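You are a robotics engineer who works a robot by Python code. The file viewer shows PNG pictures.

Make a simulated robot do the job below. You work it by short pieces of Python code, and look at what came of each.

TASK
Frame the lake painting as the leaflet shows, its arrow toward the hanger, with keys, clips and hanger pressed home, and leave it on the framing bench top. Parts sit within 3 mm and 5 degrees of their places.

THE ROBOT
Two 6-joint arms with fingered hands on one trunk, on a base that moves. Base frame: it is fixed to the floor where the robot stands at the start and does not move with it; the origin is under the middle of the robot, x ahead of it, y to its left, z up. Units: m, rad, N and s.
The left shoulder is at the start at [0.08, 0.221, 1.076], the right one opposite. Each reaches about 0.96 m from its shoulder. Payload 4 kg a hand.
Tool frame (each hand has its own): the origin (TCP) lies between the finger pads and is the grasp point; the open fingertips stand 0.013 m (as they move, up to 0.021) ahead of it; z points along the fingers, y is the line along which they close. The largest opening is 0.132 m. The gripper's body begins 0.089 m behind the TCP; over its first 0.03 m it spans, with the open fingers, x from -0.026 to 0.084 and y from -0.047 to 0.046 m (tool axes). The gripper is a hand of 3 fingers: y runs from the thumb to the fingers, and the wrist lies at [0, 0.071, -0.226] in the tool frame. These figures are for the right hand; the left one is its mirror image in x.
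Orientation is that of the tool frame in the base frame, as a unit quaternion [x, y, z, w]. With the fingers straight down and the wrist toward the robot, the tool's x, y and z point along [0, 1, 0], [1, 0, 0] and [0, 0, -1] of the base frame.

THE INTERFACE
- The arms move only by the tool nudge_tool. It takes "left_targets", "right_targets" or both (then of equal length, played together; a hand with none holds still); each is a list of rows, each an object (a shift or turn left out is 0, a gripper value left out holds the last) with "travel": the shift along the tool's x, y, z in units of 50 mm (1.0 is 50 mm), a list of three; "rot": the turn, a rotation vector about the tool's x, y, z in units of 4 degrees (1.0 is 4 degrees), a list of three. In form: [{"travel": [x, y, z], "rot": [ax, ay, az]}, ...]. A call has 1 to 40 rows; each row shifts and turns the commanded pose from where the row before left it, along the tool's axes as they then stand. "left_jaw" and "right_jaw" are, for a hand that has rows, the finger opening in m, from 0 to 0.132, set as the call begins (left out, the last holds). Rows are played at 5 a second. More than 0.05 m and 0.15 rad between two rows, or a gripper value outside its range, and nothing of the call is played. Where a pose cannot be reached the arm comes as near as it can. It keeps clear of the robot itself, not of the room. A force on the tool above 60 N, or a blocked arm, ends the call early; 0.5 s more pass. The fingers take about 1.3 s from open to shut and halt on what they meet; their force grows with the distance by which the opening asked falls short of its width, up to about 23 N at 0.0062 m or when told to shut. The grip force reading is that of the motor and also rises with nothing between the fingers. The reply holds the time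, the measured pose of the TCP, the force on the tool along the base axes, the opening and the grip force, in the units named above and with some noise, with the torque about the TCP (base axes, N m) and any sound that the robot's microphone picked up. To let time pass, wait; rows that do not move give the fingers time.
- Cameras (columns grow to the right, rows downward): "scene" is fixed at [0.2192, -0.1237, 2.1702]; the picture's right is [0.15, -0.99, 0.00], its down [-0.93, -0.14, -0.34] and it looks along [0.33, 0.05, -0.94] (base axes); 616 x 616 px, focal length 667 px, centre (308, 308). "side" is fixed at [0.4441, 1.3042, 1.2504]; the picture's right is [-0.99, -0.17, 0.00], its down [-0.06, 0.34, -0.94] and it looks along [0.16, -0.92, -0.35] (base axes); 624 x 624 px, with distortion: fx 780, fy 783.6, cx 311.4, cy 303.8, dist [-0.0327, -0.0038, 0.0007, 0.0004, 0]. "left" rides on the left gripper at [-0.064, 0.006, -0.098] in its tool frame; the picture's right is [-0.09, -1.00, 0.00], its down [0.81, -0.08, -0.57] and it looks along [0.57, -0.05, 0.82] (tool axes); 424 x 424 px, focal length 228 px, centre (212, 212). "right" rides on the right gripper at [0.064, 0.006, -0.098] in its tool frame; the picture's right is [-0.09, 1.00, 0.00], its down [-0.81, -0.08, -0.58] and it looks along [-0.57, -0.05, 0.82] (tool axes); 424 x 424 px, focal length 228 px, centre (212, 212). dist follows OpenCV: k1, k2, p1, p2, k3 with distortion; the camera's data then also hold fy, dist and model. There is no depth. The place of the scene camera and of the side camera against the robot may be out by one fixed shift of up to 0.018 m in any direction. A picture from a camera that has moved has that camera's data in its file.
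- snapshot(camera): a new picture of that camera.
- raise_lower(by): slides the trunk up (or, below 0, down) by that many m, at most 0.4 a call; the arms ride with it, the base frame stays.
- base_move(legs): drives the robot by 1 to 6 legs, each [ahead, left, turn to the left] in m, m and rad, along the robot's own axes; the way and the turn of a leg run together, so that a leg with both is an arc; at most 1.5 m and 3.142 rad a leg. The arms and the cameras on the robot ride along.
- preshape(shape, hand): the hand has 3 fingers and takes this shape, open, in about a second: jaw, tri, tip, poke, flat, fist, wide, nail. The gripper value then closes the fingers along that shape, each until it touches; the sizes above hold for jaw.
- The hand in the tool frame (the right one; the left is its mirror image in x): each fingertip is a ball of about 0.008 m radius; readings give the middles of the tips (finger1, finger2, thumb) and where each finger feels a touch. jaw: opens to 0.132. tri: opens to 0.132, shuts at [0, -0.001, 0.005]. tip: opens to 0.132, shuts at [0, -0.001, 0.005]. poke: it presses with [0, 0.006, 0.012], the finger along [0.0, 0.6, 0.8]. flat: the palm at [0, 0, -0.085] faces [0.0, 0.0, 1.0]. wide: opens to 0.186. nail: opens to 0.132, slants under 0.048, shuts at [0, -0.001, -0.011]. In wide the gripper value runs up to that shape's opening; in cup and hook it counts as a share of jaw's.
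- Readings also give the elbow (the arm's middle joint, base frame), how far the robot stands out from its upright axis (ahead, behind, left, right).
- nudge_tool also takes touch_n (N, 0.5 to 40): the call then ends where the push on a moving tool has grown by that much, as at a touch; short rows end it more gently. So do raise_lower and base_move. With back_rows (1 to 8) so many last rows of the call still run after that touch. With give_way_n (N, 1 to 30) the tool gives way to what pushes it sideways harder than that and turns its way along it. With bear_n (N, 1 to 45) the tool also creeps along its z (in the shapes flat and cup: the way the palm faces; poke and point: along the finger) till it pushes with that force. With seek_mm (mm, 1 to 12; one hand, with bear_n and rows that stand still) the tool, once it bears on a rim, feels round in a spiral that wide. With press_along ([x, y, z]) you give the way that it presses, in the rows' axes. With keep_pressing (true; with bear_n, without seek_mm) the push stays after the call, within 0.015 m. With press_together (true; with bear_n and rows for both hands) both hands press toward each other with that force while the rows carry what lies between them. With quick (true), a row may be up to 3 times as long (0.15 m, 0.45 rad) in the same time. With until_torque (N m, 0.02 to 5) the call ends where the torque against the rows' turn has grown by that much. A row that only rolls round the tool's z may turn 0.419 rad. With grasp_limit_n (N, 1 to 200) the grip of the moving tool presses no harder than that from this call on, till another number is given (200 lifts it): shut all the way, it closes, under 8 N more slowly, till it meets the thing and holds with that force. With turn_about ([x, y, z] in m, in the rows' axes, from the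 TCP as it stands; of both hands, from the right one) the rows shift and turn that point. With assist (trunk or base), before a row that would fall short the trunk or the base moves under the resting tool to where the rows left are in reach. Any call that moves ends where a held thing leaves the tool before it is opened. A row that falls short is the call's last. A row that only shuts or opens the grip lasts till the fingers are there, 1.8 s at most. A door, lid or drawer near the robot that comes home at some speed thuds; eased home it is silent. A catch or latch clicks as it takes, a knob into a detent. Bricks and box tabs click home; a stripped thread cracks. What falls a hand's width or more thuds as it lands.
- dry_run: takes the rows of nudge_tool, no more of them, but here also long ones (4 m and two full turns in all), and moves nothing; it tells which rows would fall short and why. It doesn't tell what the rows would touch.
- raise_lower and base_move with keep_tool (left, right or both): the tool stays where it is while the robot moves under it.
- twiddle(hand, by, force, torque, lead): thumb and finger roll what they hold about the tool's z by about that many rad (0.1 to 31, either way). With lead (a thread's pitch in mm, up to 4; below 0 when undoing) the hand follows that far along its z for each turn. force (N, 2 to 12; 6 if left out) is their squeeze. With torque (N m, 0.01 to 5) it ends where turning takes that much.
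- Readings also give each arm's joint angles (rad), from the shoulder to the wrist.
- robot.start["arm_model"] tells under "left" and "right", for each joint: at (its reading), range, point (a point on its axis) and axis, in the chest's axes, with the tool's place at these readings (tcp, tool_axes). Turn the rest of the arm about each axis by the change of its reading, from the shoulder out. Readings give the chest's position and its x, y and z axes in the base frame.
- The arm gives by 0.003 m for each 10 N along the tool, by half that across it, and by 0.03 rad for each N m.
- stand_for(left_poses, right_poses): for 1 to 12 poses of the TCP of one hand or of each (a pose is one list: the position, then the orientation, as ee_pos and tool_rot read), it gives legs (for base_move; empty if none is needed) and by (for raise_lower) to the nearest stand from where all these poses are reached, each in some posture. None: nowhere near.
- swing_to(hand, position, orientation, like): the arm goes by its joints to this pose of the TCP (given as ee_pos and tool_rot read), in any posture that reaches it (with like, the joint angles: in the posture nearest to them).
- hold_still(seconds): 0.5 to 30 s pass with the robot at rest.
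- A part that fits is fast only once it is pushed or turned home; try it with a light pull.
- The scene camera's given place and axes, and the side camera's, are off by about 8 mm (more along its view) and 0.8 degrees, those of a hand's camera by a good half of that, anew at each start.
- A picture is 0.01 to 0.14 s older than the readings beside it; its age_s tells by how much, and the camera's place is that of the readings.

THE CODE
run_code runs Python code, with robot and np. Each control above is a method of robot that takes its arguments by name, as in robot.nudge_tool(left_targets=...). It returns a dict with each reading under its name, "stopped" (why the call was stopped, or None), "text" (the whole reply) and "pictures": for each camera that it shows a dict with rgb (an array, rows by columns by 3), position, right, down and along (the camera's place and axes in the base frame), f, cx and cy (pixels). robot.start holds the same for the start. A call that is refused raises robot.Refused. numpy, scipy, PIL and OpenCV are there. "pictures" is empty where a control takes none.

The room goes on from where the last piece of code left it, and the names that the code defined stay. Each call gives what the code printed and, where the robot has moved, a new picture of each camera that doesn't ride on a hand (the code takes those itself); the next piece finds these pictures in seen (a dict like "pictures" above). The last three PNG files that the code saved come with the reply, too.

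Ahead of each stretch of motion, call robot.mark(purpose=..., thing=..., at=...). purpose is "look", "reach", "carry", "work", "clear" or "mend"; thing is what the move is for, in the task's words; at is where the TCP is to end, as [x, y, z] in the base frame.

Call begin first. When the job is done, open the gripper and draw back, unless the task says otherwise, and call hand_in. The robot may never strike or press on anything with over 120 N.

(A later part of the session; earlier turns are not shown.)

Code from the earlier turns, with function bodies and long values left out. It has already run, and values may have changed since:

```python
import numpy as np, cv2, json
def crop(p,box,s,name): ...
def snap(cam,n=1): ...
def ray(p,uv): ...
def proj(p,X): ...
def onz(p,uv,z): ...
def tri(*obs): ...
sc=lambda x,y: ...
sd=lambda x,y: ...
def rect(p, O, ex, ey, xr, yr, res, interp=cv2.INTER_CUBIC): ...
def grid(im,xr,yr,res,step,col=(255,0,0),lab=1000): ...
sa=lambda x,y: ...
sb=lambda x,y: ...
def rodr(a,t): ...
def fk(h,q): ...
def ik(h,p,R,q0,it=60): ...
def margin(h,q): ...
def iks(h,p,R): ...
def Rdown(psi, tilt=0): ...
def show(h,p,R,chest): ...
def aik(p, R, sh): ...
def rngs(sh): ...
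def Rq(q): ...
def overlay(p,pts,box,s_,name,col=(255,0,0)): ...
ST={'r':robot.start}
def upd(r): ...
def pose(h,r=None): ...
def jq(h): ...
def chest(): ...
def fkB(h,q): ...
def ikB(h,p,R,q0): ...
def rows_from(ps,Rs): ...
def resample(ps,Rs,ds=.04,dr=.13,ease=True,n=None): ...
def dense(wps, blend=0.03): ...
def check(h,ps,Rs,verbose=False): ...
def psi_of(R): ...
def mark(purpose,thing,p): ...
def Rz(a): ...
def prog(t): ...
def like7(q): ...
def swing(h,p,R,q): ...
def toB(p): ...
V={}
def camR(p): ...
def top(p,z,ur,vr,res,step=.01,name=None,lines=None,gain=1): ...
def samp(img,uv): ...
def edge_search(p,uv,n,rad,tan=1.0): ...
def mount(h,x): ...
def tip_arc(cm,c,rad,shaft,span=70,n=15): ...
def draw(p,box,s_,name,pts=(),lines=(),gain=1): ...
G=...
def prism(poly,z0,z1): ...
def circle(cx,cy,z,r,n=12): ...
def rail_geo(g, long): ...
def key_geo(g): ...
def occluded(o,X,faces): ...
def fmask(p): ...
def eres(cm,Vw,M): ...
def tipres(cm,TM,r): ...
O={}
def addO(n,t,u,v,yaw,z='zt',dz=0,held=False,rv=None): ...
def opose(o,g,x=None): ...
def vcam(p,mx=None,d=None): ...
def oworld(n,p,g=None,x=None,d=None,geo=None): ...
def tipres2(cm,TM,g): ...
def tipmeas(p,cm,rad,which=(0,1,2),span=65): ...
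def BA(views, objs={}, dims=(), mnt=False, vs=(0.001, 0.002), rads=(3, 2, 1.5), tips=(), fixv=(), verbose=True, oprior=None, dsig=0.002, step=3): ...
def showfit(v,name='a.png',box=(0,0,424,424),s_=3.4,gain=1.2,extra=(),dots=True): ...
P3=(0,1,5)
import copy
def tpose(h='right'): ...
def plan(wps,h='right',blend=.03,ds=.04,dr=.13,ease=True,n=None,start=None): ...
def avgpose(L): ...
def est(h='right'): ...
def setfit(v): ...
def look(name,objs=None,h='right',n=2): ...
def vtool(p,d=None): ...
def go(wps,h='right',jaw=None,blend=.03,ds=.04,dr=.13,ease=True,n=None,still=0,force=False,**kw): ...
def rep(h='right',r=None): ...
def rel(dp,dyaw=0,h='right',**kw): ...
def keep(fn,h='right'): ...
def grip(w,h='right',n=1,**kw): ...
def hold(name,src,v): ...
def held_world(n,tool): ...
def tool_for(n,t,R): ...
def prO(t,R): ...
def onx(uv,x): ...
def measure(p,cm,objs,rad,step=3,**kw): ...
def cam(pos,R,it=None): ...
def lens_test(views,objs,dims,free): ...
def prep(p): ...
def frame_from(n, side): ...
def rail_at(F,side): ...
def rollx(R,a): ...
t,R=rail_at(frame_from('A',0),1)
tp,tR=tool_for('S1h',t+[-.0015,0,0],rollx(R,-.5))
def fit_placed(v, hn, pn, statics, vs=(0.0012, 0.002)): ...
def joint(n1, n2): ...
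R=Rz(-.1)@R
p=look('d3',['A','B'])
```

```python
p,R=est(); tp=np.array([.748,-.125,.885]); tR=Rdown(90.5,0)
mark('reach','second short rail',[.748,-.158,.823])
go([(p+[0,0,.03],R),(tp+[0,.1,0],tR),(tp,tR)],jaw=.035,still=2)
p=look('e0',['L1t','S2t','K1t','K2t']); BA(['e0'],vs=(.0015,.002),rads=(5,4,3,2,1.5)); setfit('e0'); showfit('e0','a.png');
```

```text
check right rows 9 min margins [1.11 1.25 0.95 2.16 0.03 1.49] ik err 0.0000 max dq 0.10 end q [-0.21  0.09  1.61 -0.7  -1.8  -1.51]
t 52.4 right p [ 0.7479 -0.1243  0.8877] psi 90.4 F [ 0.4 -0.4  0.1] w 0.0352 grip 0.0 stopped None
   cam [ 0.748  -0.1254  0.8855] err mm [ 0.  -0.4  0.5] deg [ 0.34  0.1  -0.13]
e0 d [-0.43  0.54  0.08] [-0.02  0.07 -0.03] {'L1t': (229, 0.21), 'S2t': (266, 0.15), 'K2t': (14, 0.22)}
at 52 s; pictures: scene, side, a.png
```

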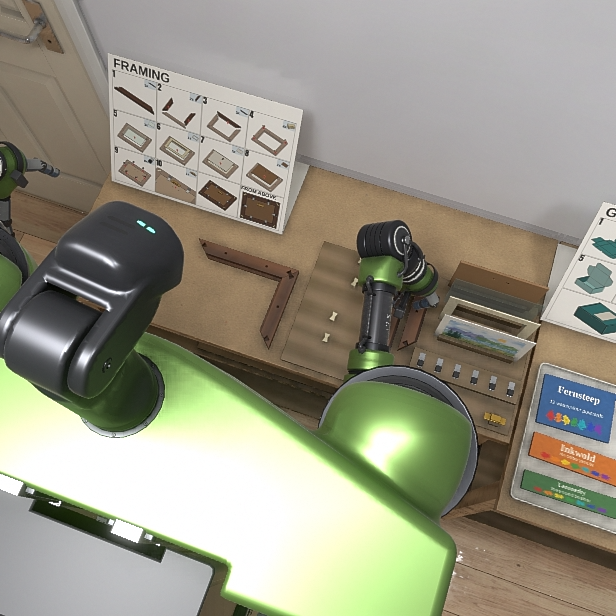

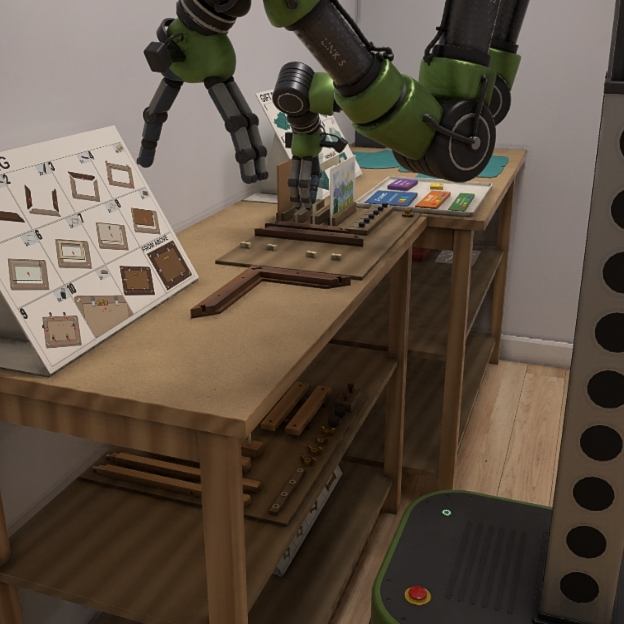

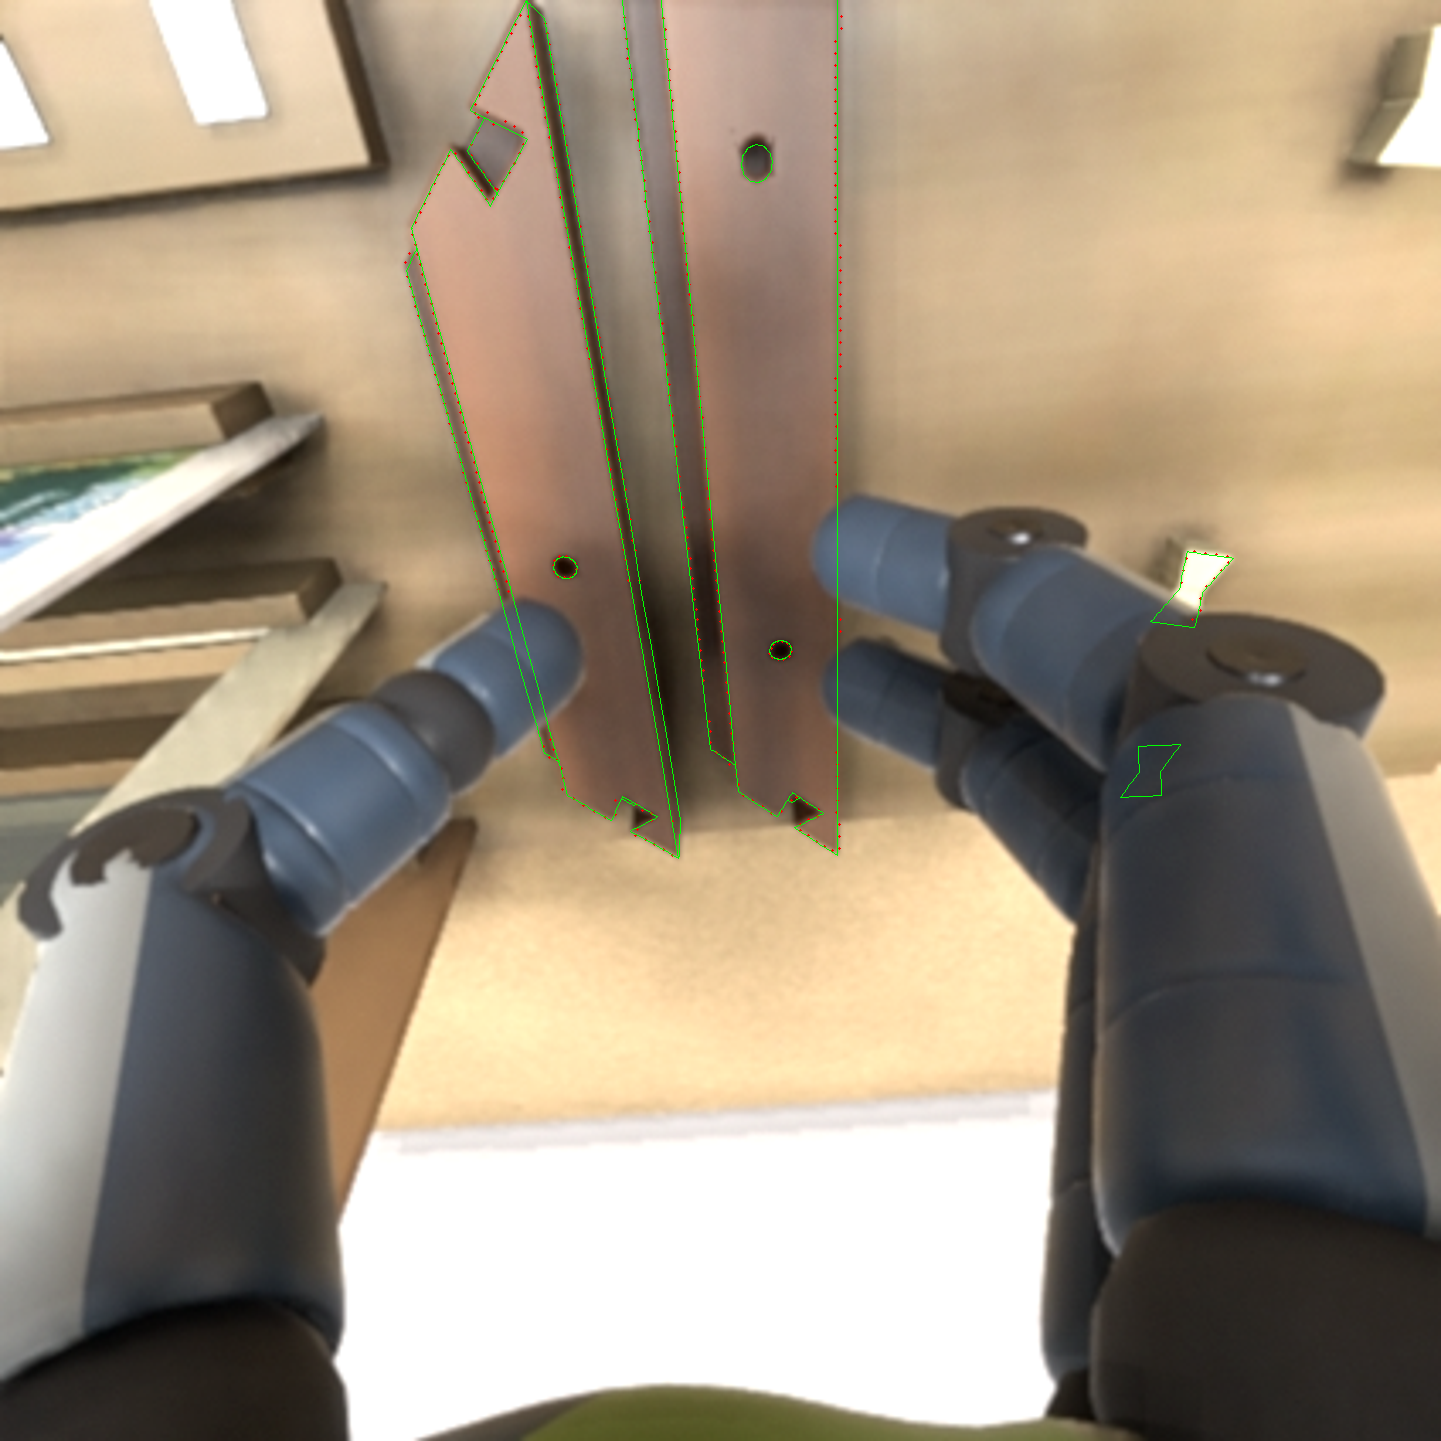

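```python
c=vcam(V['e0']); f=lambda x,y:np.array([x,y])/3.4
for n,uv in (('paint front',(322,414)),('paint back',(322,428)),('mat',(386,583)),('back',(474,818)),('rack1 bottom',(272,410))): print(n,onz(c,f(*uv),G['zt']))
def onplane(c,uv,ax,val):
    o,d=ray(c,uv); return o+d*(val-o[ax])/d[ax]
print('paint edge',onplane(c,f(0,612),1,-.205),'mat edge',onplane(c,f(230,775),1,-.205),'back edge',onplane(c,f(343,1210),1,-.205))
print('rack top',onplane(c,f(213,402),1,-.216),onplane(c,f(226,441),1,-.216), onplane(c,f(260,382),2,.805))
print('block',onz(c,f(368,163),.815),onz(c,f(385,163),.805))
draw(V['e0'],(0,90,160,270),8,'a.png');
crop(seen['side'],(260,60,380,260),7,'b.png'); crop(seen['scene'],(370,200,490,370),8,'c.png')
```

```text
paint front [ 0.7254 -0.2066  0.8049]
paint back [ 0.7282 -0.2077  0.8049]
mat [ 0.7659 -0.2061  0.8049]
back [ 0.8452 -0.2056  0.8049]
rack1 bottom [ 0.7236 -0.2171  0.8049]
paint edge [ 0.7246 -0.205   0.9009] mat edge [ 0.7643 -0.205   0.8828] back edge [ 0.8485 -0.205   0.9143]
rack top [ 0.7172 -0.216   0.8259] [ 0.7242 -0.216   0.8273] [ 0.7178 -0.2172  0.805 ]
block [ 0.6831 -0.1774  0.815 ] [ 0.683  -0.1778  0.805 ]
at 52 s; pictures: a.png, b.png, c.png
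```

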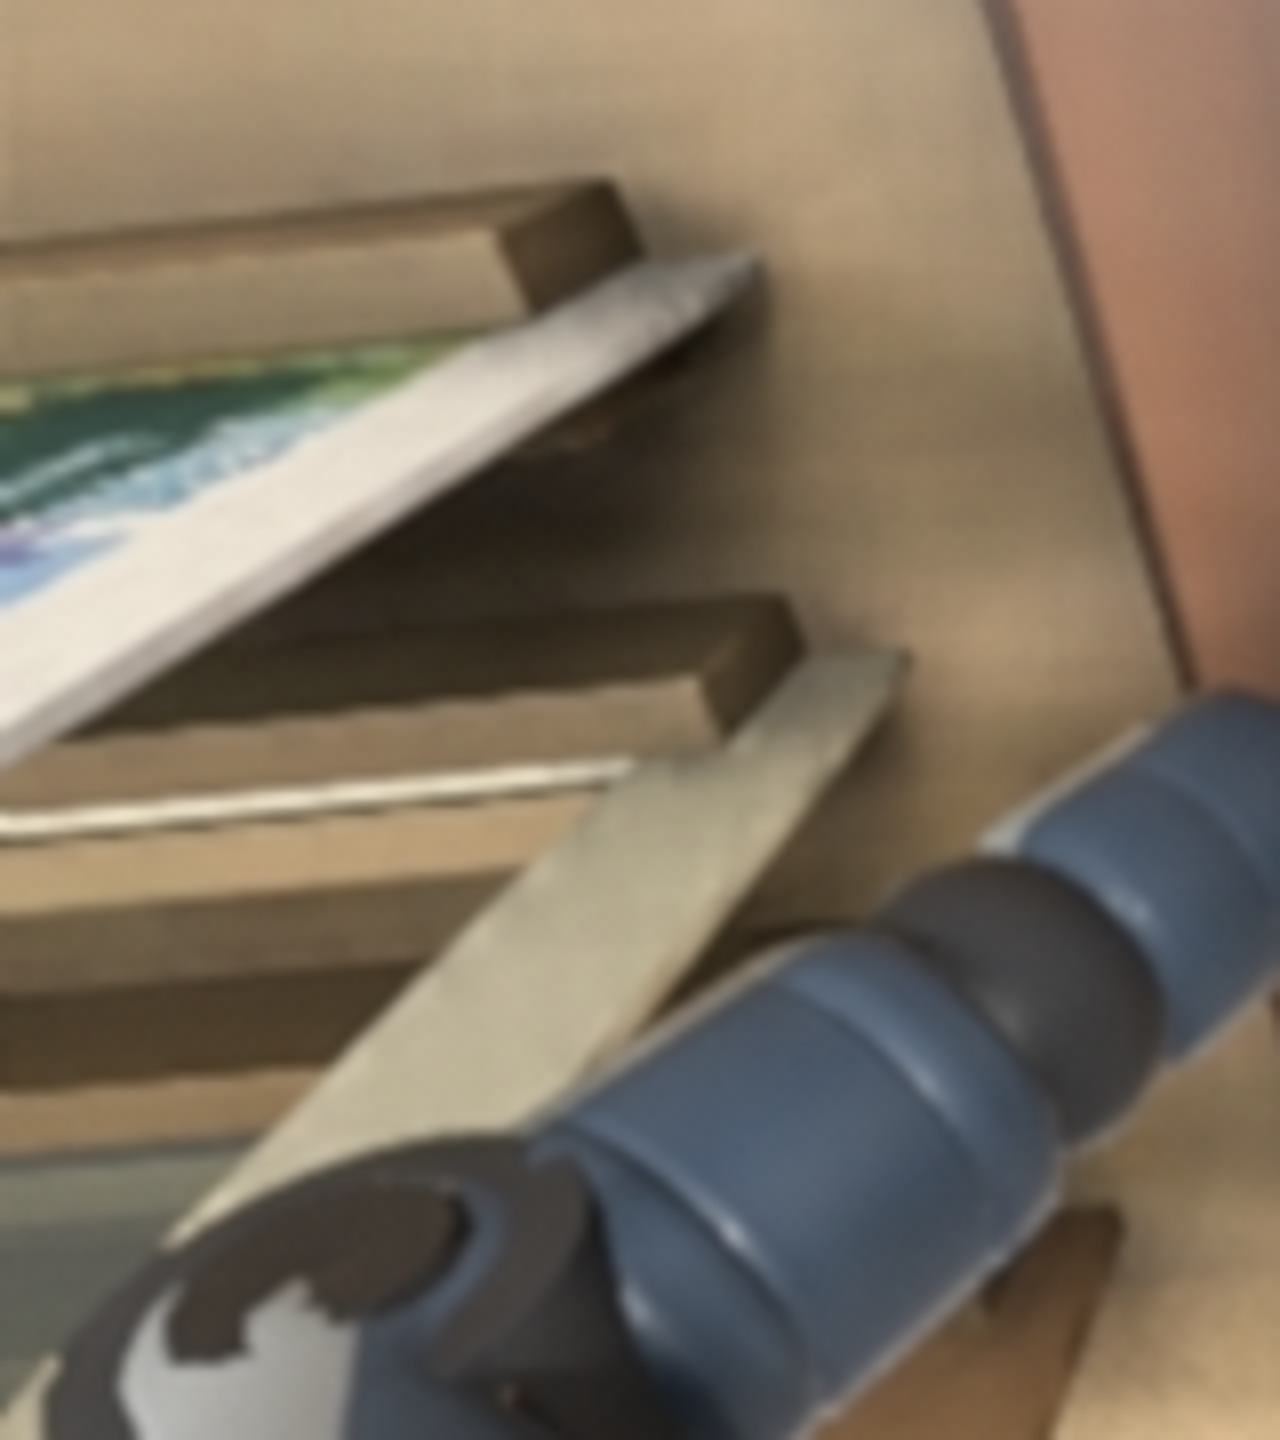

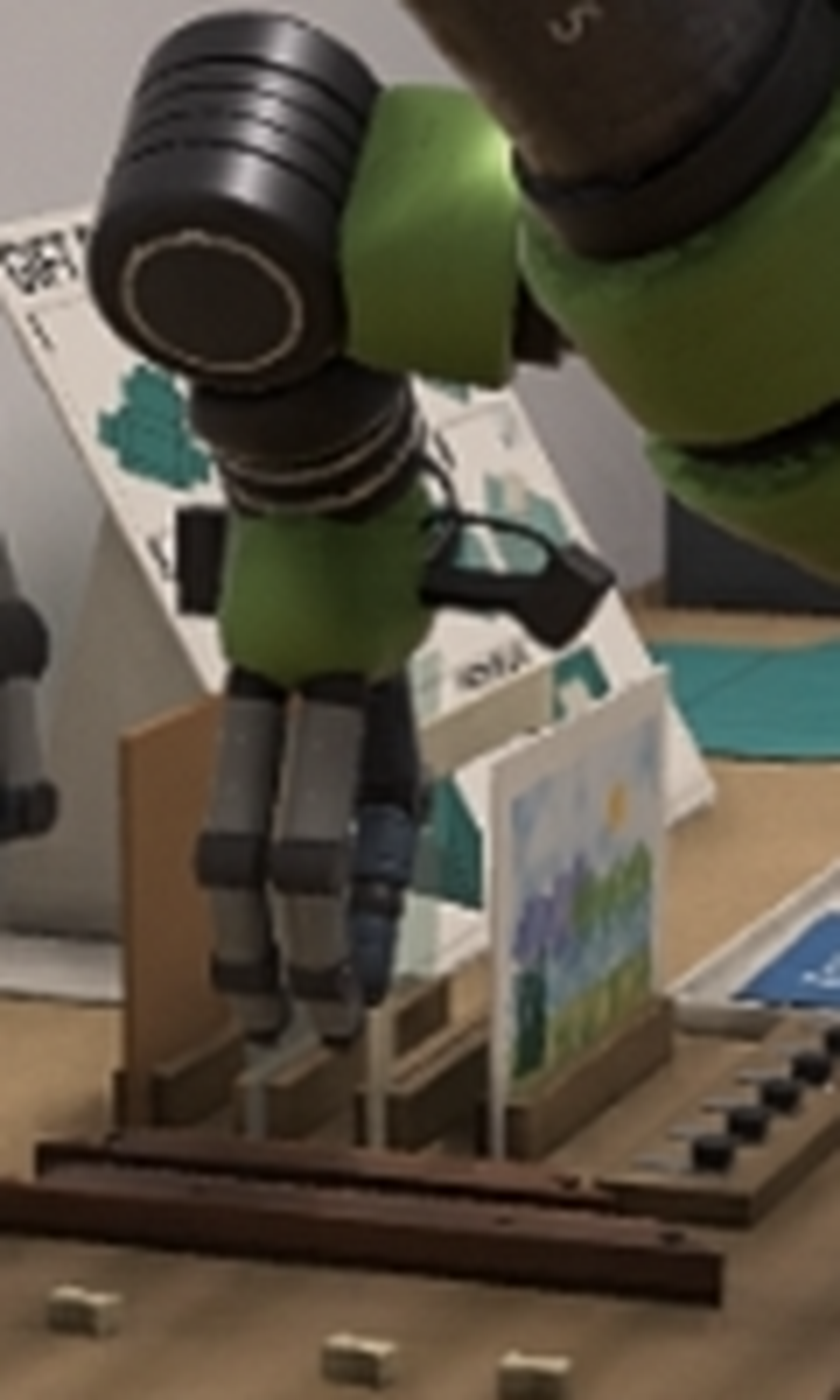

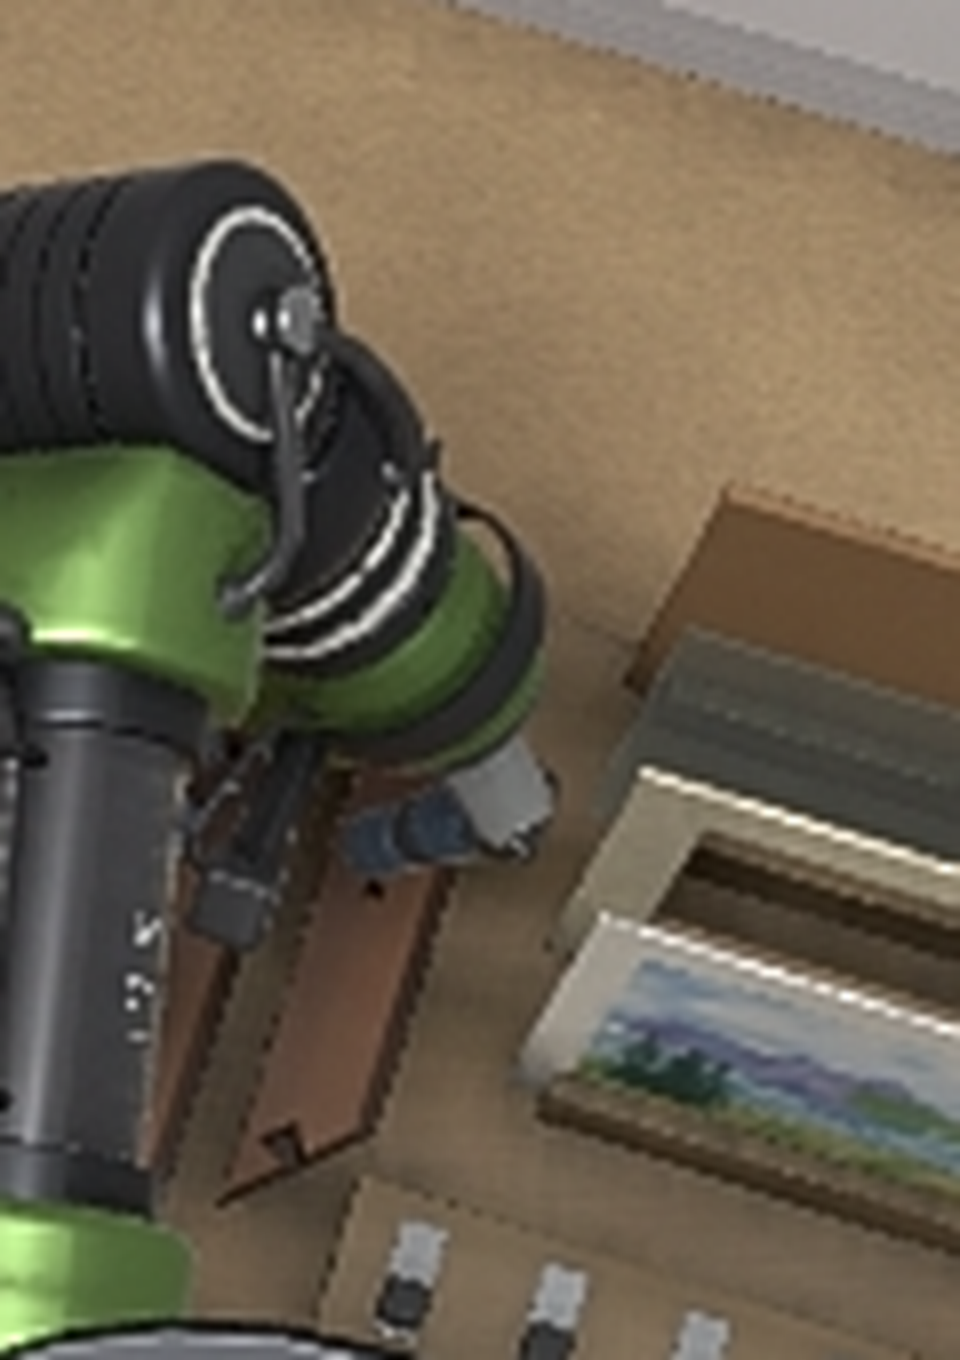

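```python
gp=np.array([.7465,-.1592,.8233]); gR=Rdown(90.47,0)
mark('reach','second short rail',gp)
r=go([(gp+[0,0,.03],gR),(gp+[0,0,.016],gR)],jaw=.0315,blend=.012,ds=.01,touch_n=4,still=1)
p=look('e1',['L1t','S2t','K2t']); BA(['e1'],vs=(.0015,.002),rads=(4,3,2,1.5)); setfit('e1'); print(est()[0],p['tips']); showfit('e1','a.png');
```

```text
check right rows 8 min margins [1.65 1.24 0.96 2.16 0.2  1.49] ik err 0.0000 max dq 0.02 end q [-0.13  0.09  1.49 -0.69 -1.65 -1.48]
t 55.5 right p [ 0.7472 -0.1607  0.8386] psi 90.3 F [ 0.1 -0.2  0.3] w 0.0306 grip 0.1 stopped None
   cam [ 0.7469 -0.1596  0.8395] err mm [ 0.4 -0.4  0.2] deg [ 0.21 -0.   -0.05]
e1 d [-0.25 -0.66 -1.66] [-0.16  0.07 -0.2 ] {'L1t': (160, 0.23), 'S2t': (274, 0.26)}
[ 0.7464 -0.1602  0.8376] [[ 0.0118  0.0242  0.0054]
 [-0.0121  0.0239  0.0062]
 [ 0.0001 -0.0257  0.0046]]
at 55 s; pictures: scene, side, a.png
```

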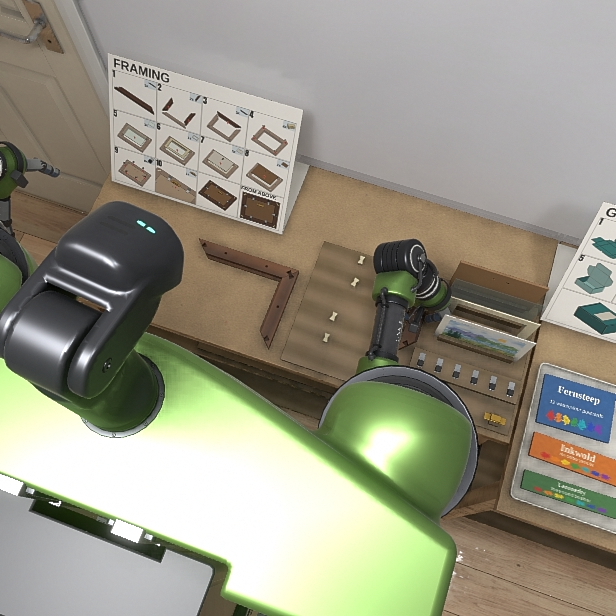

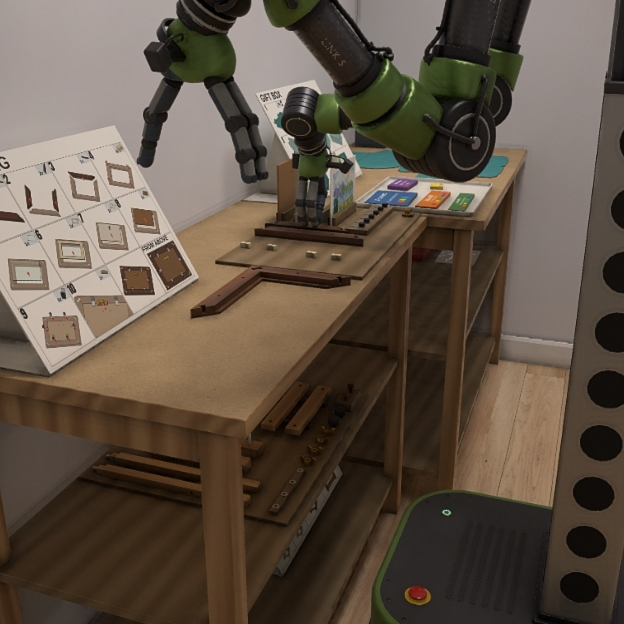

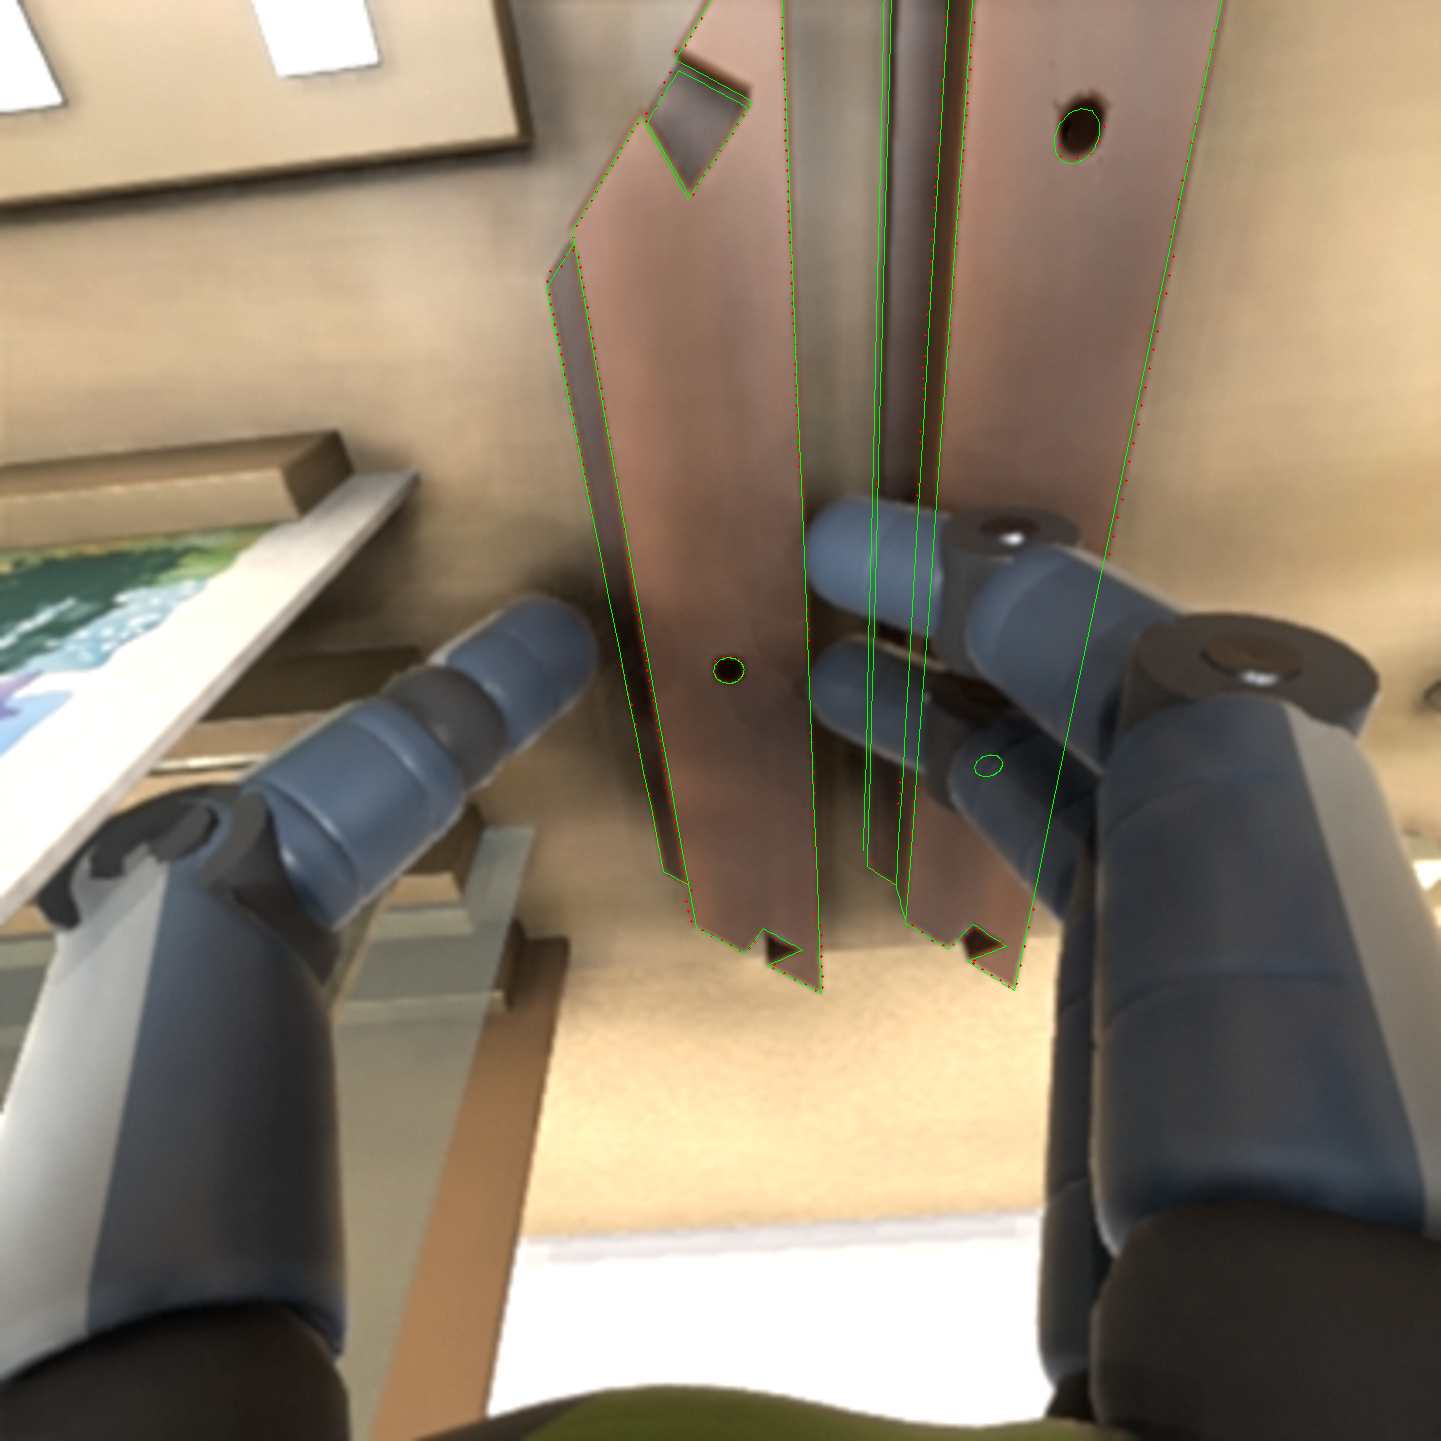

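```python
vv=['a0','a1','a2','c0','e0','e1']
for free in ((),(0,),(3,),(0,1,2,3,4)): lens_test(vv,['L2t','L1t','S1t','S2t','K3t','K4t','K2t','K1t'],('zt','Ll','Ls','W','H','hs','ys','sd'),free)
showfit('e1','a.png',(150,0,360,100),7); draw(V['e1'],(150,0,360,100),7,'b.png',gain=1.2);
```

```text
() [] cost 426.4 med 0.169 {'zt': np.float64(804.19), 'Ll': np.float64(238.18), 'Ls': np.float64(187.67), 'W': np.float64(27.48), 'H': np.float64(16.53), 'hs': np.float64(48.23), 'ys': np.float64(14.64), 'sd': np.float64(9.21)}
(0,) [-0.0066] cost 421.8 med 0.166 {'zt': np.float64(805.01), 'Ll': np.float64(238.19), 'Ls': np.float64(187.53), 'W': np.float64(27.46), 'H': np.float64(16.51), 'hs': np.float64(48.19), 'ys': np.float64(14.64), 'sd': np.float64(9.22)}
(3,) [0.0054] cost 413.0 med 0.165 {'zt': np.float64(803.72), 'Ll': np.float64(238.51), 'Ls': np.float64(187.78), 'W': np.float64(27.49), 'H': np.float64(16.53), 'hs': np.float64(48.29), 'ys': np.float64(14.66), 'sd': np.float64(9.23)}
(0, 1, 2, 3, 4) [-0.001   0.0046 -0.0034  0.0043  0.0001] cost 408.2 med 0.162 {'zt': np.float64(804.2), 'Ll': np.float64(238.63), 'Ls': np.float64(188.0), 'W': np.float64(27.51), 'H': np.float64(16.45), 'hs': np.float64(48.35), 'ys': np.float64(14.69), 'sd': np.float64(9.24)}
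at 55 s; pictures: a.png, b.png
```

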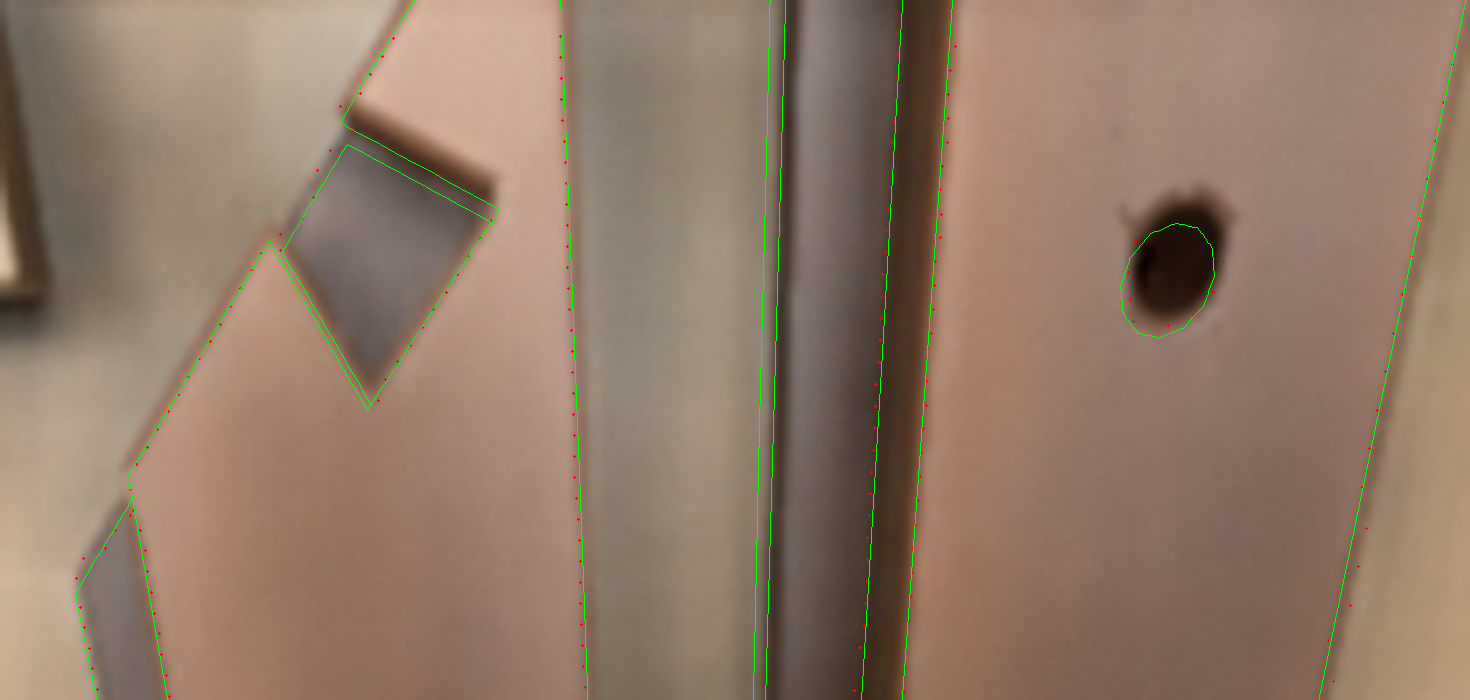

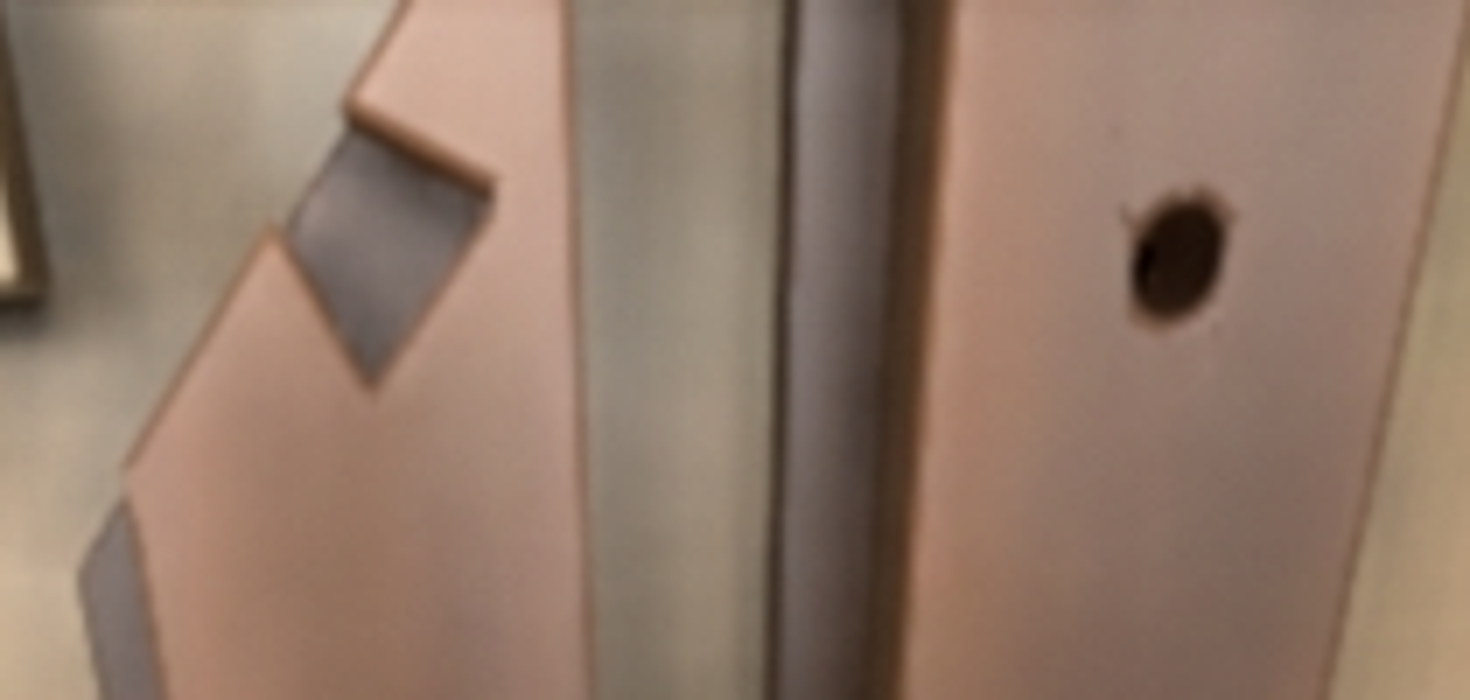

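```python
p,R=est()
r=go([(p+[0,.0012,-.004],R),(p+[0,.0012,-.0151],R)],blend=.002,ds=.005,touch_n=4)
print(ST['r']['right_fingertips'])
if not r['stopped']:
    grip(.015,n=4,grasp_limit_n=12)
O['S2g']=copy.deepcopy(O['S2t']); O['L1g']=copy.deepcopy(O['L1t']); O['S2g']['x'][1]-=.0015
p=look('e2',['L1g','S2g']); BA(['e2'],{'S2g':range(6),'L1g':P3},vs=(.001,.002),rads=(6,4,3,2,1.5),oprior={'L1g':[.0005,.002,1,1,1,.01]}); showfit('e2','a.png');
```

```text
check right rows 5 min margins [1.73 1.24 1.08 2.17 0.36 1.52] ik err 0.0000 max dq 0.02 end q [-0.13  0.09  1.43 -0.69 -1.62 -1.45]
t 57.0 right p [ 0.7478 -0.1596  0.824 ] psi 90.3 F [-0.8 -0.   1.3] w 0.0307 grip 0.0 stopped None
    {'right_touch': [[0.0117, 0.0378, 0.0013], [-0.0127, 0.0267, 0.0034], None]}
   cam [ 0.7468 -0.1595  0.8247] err mm [ 0.3 -0.5  2.2] deg [ 0.43 -0.02  0.17]
[[0.0118, 0.0242, 0.0054], [-0.0119, 0.0231, 0.004], [0.0001, -0.0257, 0.0046]]
t 58.4 right p [ 0.7478 -0.1596  0.8242] psi 90.3 F [ 0.1 -0.1  0.7] w 0.0252 grip 11.5 stopped None
    {'right_touch': [[0.0103, 0.0154, 0.0047], [-0.012, 0.0145, 0.0051], [-0.0003, -0.0145, 0.006]]}
   tips [[0.0122, 0.0215, 0.0053], [-0.0117, 0.0211, 0.006], [-0.0006, -0.0193, 0.0028]]
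S2g [ 759.61 -144.19    0.11] [  1.36  -0.17 180.58] +- [0.63 0.89 0.45 4.56 2.79 2.06]
L1g [737.01 -94.98   0.  ] [  0.     0.   181.94] +- [0.46 0.9  2.35]
e2 d [ 0.5  -0.2  -0.97] [-0.03  0.05 -0.09] {'L1g': (95, 0.22), 'S2g': (269, 0.15)}
at 58 s; pictures: scene, side, a.png
```

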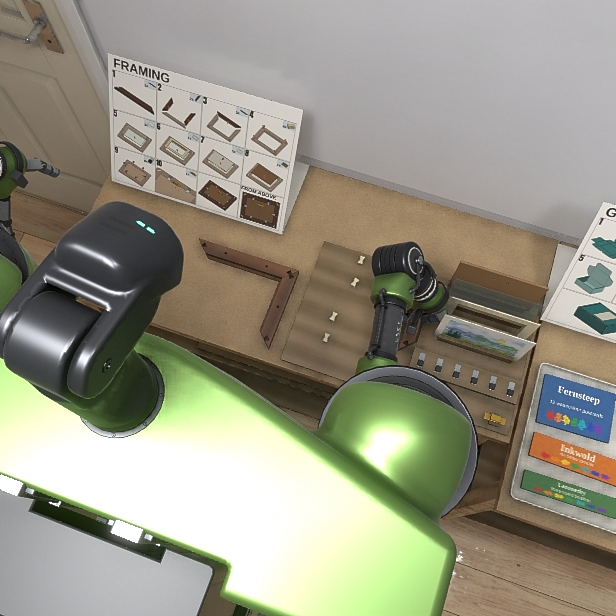

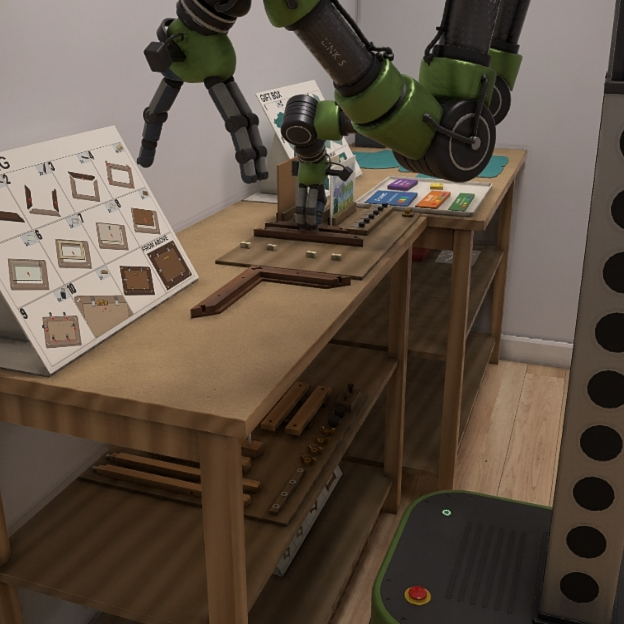

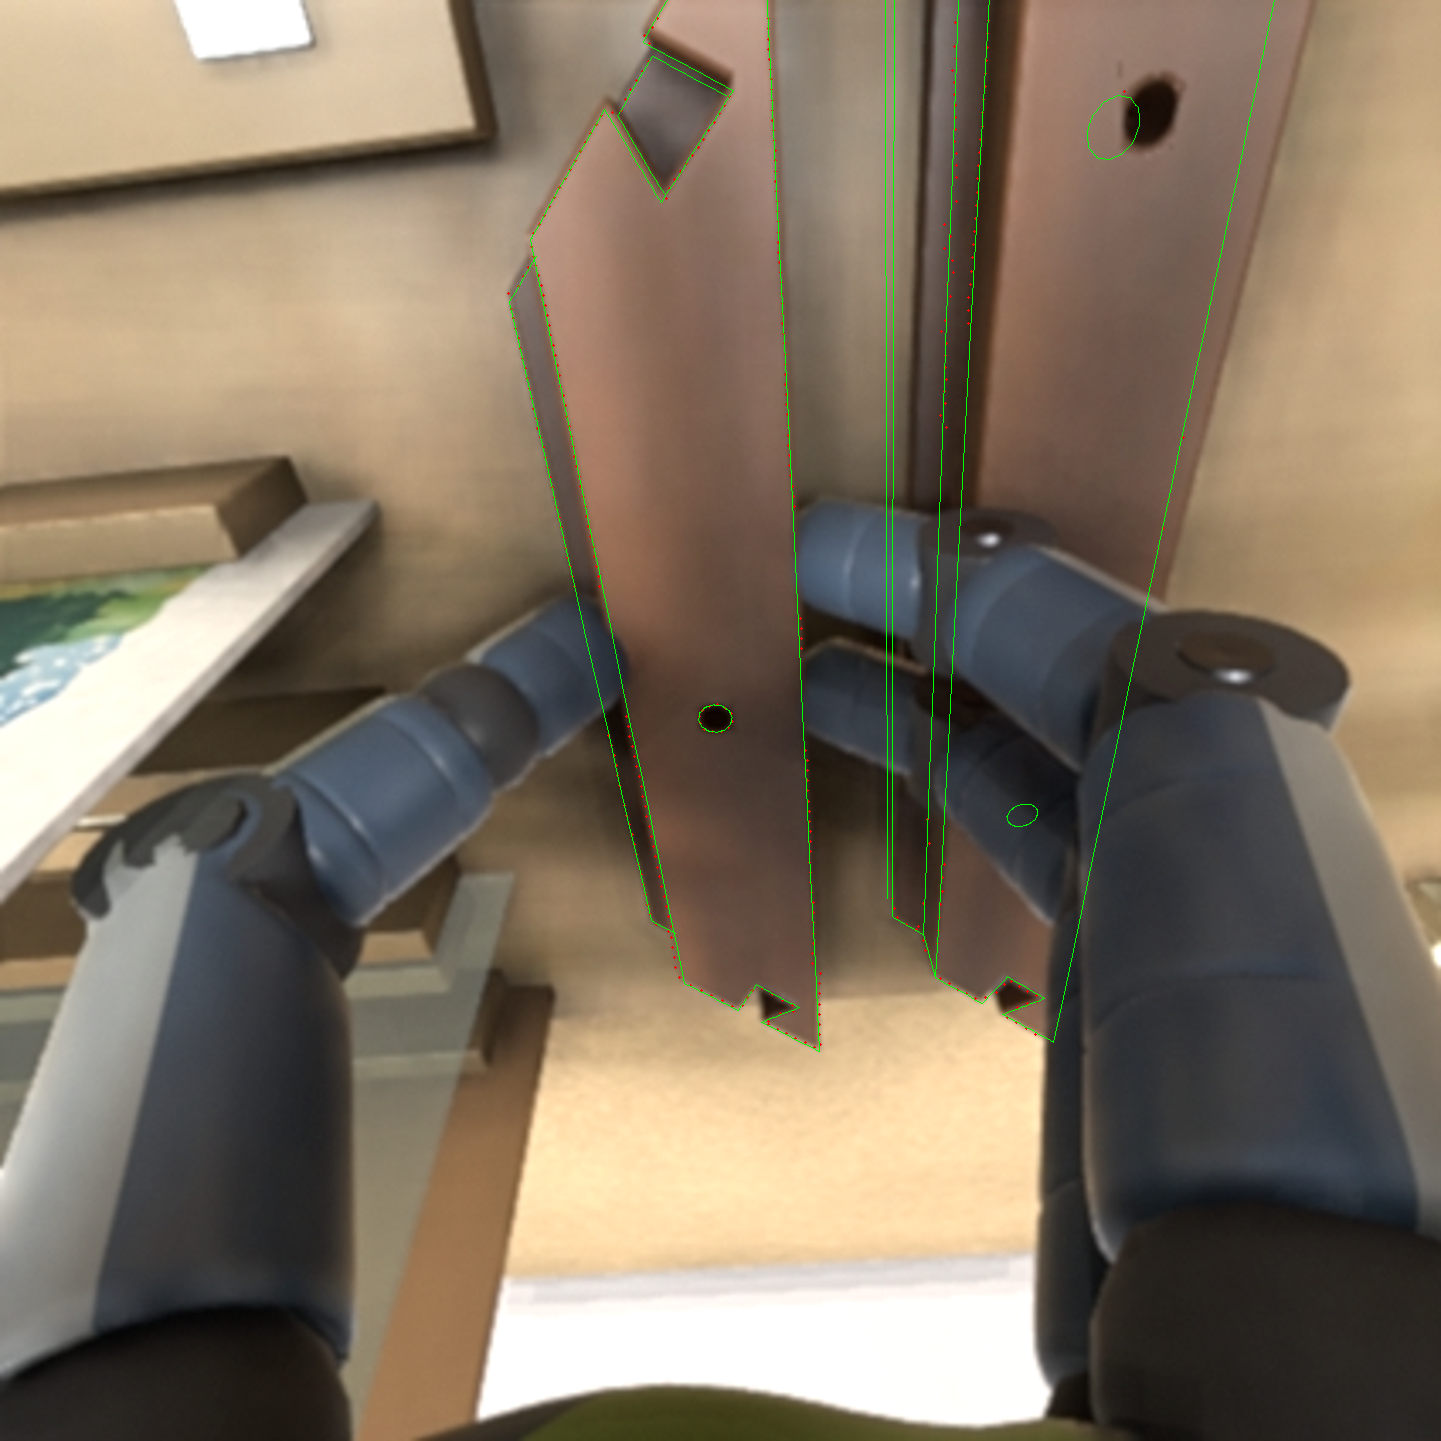

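```python
im=V['e2']['rgb'].astype(int)
for row,c0_,c1_ in ((30,222,234),(60,154,166),(30,372,386),(290,236,246)):
    a=im[row,c0_:c1_]; print(row,c0_); print(' R',a[:,0]); print(' G',a[:,1]); print(' B',a[:,2]); print(' c',a[:,0]-2*a[:,1]+a[:,2])
f=V['e2']['rgb'].astype(float); ch=np.log(f[...,0]+10)-1.7*np.log(f[...,1]+10)+.7*np.log(f[...,2]+10)
crop(np.clip(100+ch*600,0,255).astype(np.uint8),(100,0,424,330),4,'a.png')
```

```text
30 222
 R [148 147 147 148 141 117 105 114 117 115 115 115]
 G [120 120 119 121 114  92  84  99 106 106 107 107]
 B [108 107 106 108 100  77  70  87  96  96  96  97]
 c [16 14 15 14 13 10  7  3  1 -1 -3 -2]
60 154
 R [142 141 140 141 142 132 126 136 153 157 158 157]
 G [128 127 127 126 123 109  98 106 122 127 127 127]
 B [113 113 113 113 109  95  82  89 106 110 111 110]
 c [-1  0 -1  2  5  9 12 13 15 13 15 13]
30 372
 R [119 120 121 122 123 118 108 110 122 124 124 123 124 127]
 G [ 96  97  97  98  98  93  84  88 103 107 108 108 109 111]
 B [85 86 85 85 84 78 67 70 82 85 85 84 84 86]
 c [ 12  12  12  11  11  10   7   4  -2  -5  -7  -9 -10  -9]
290 236
 R [ 93  96  96  96 103 118 123 123 123 126]
 G [ 70  72  72  73  81  97 103 103 103 106]
 B [59 60 60 58 63 76 81 80 80 83]
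 c [12 12 12  8  4  0 -2 -3 -3 -3]
at 58 s; pictures: a.png
```

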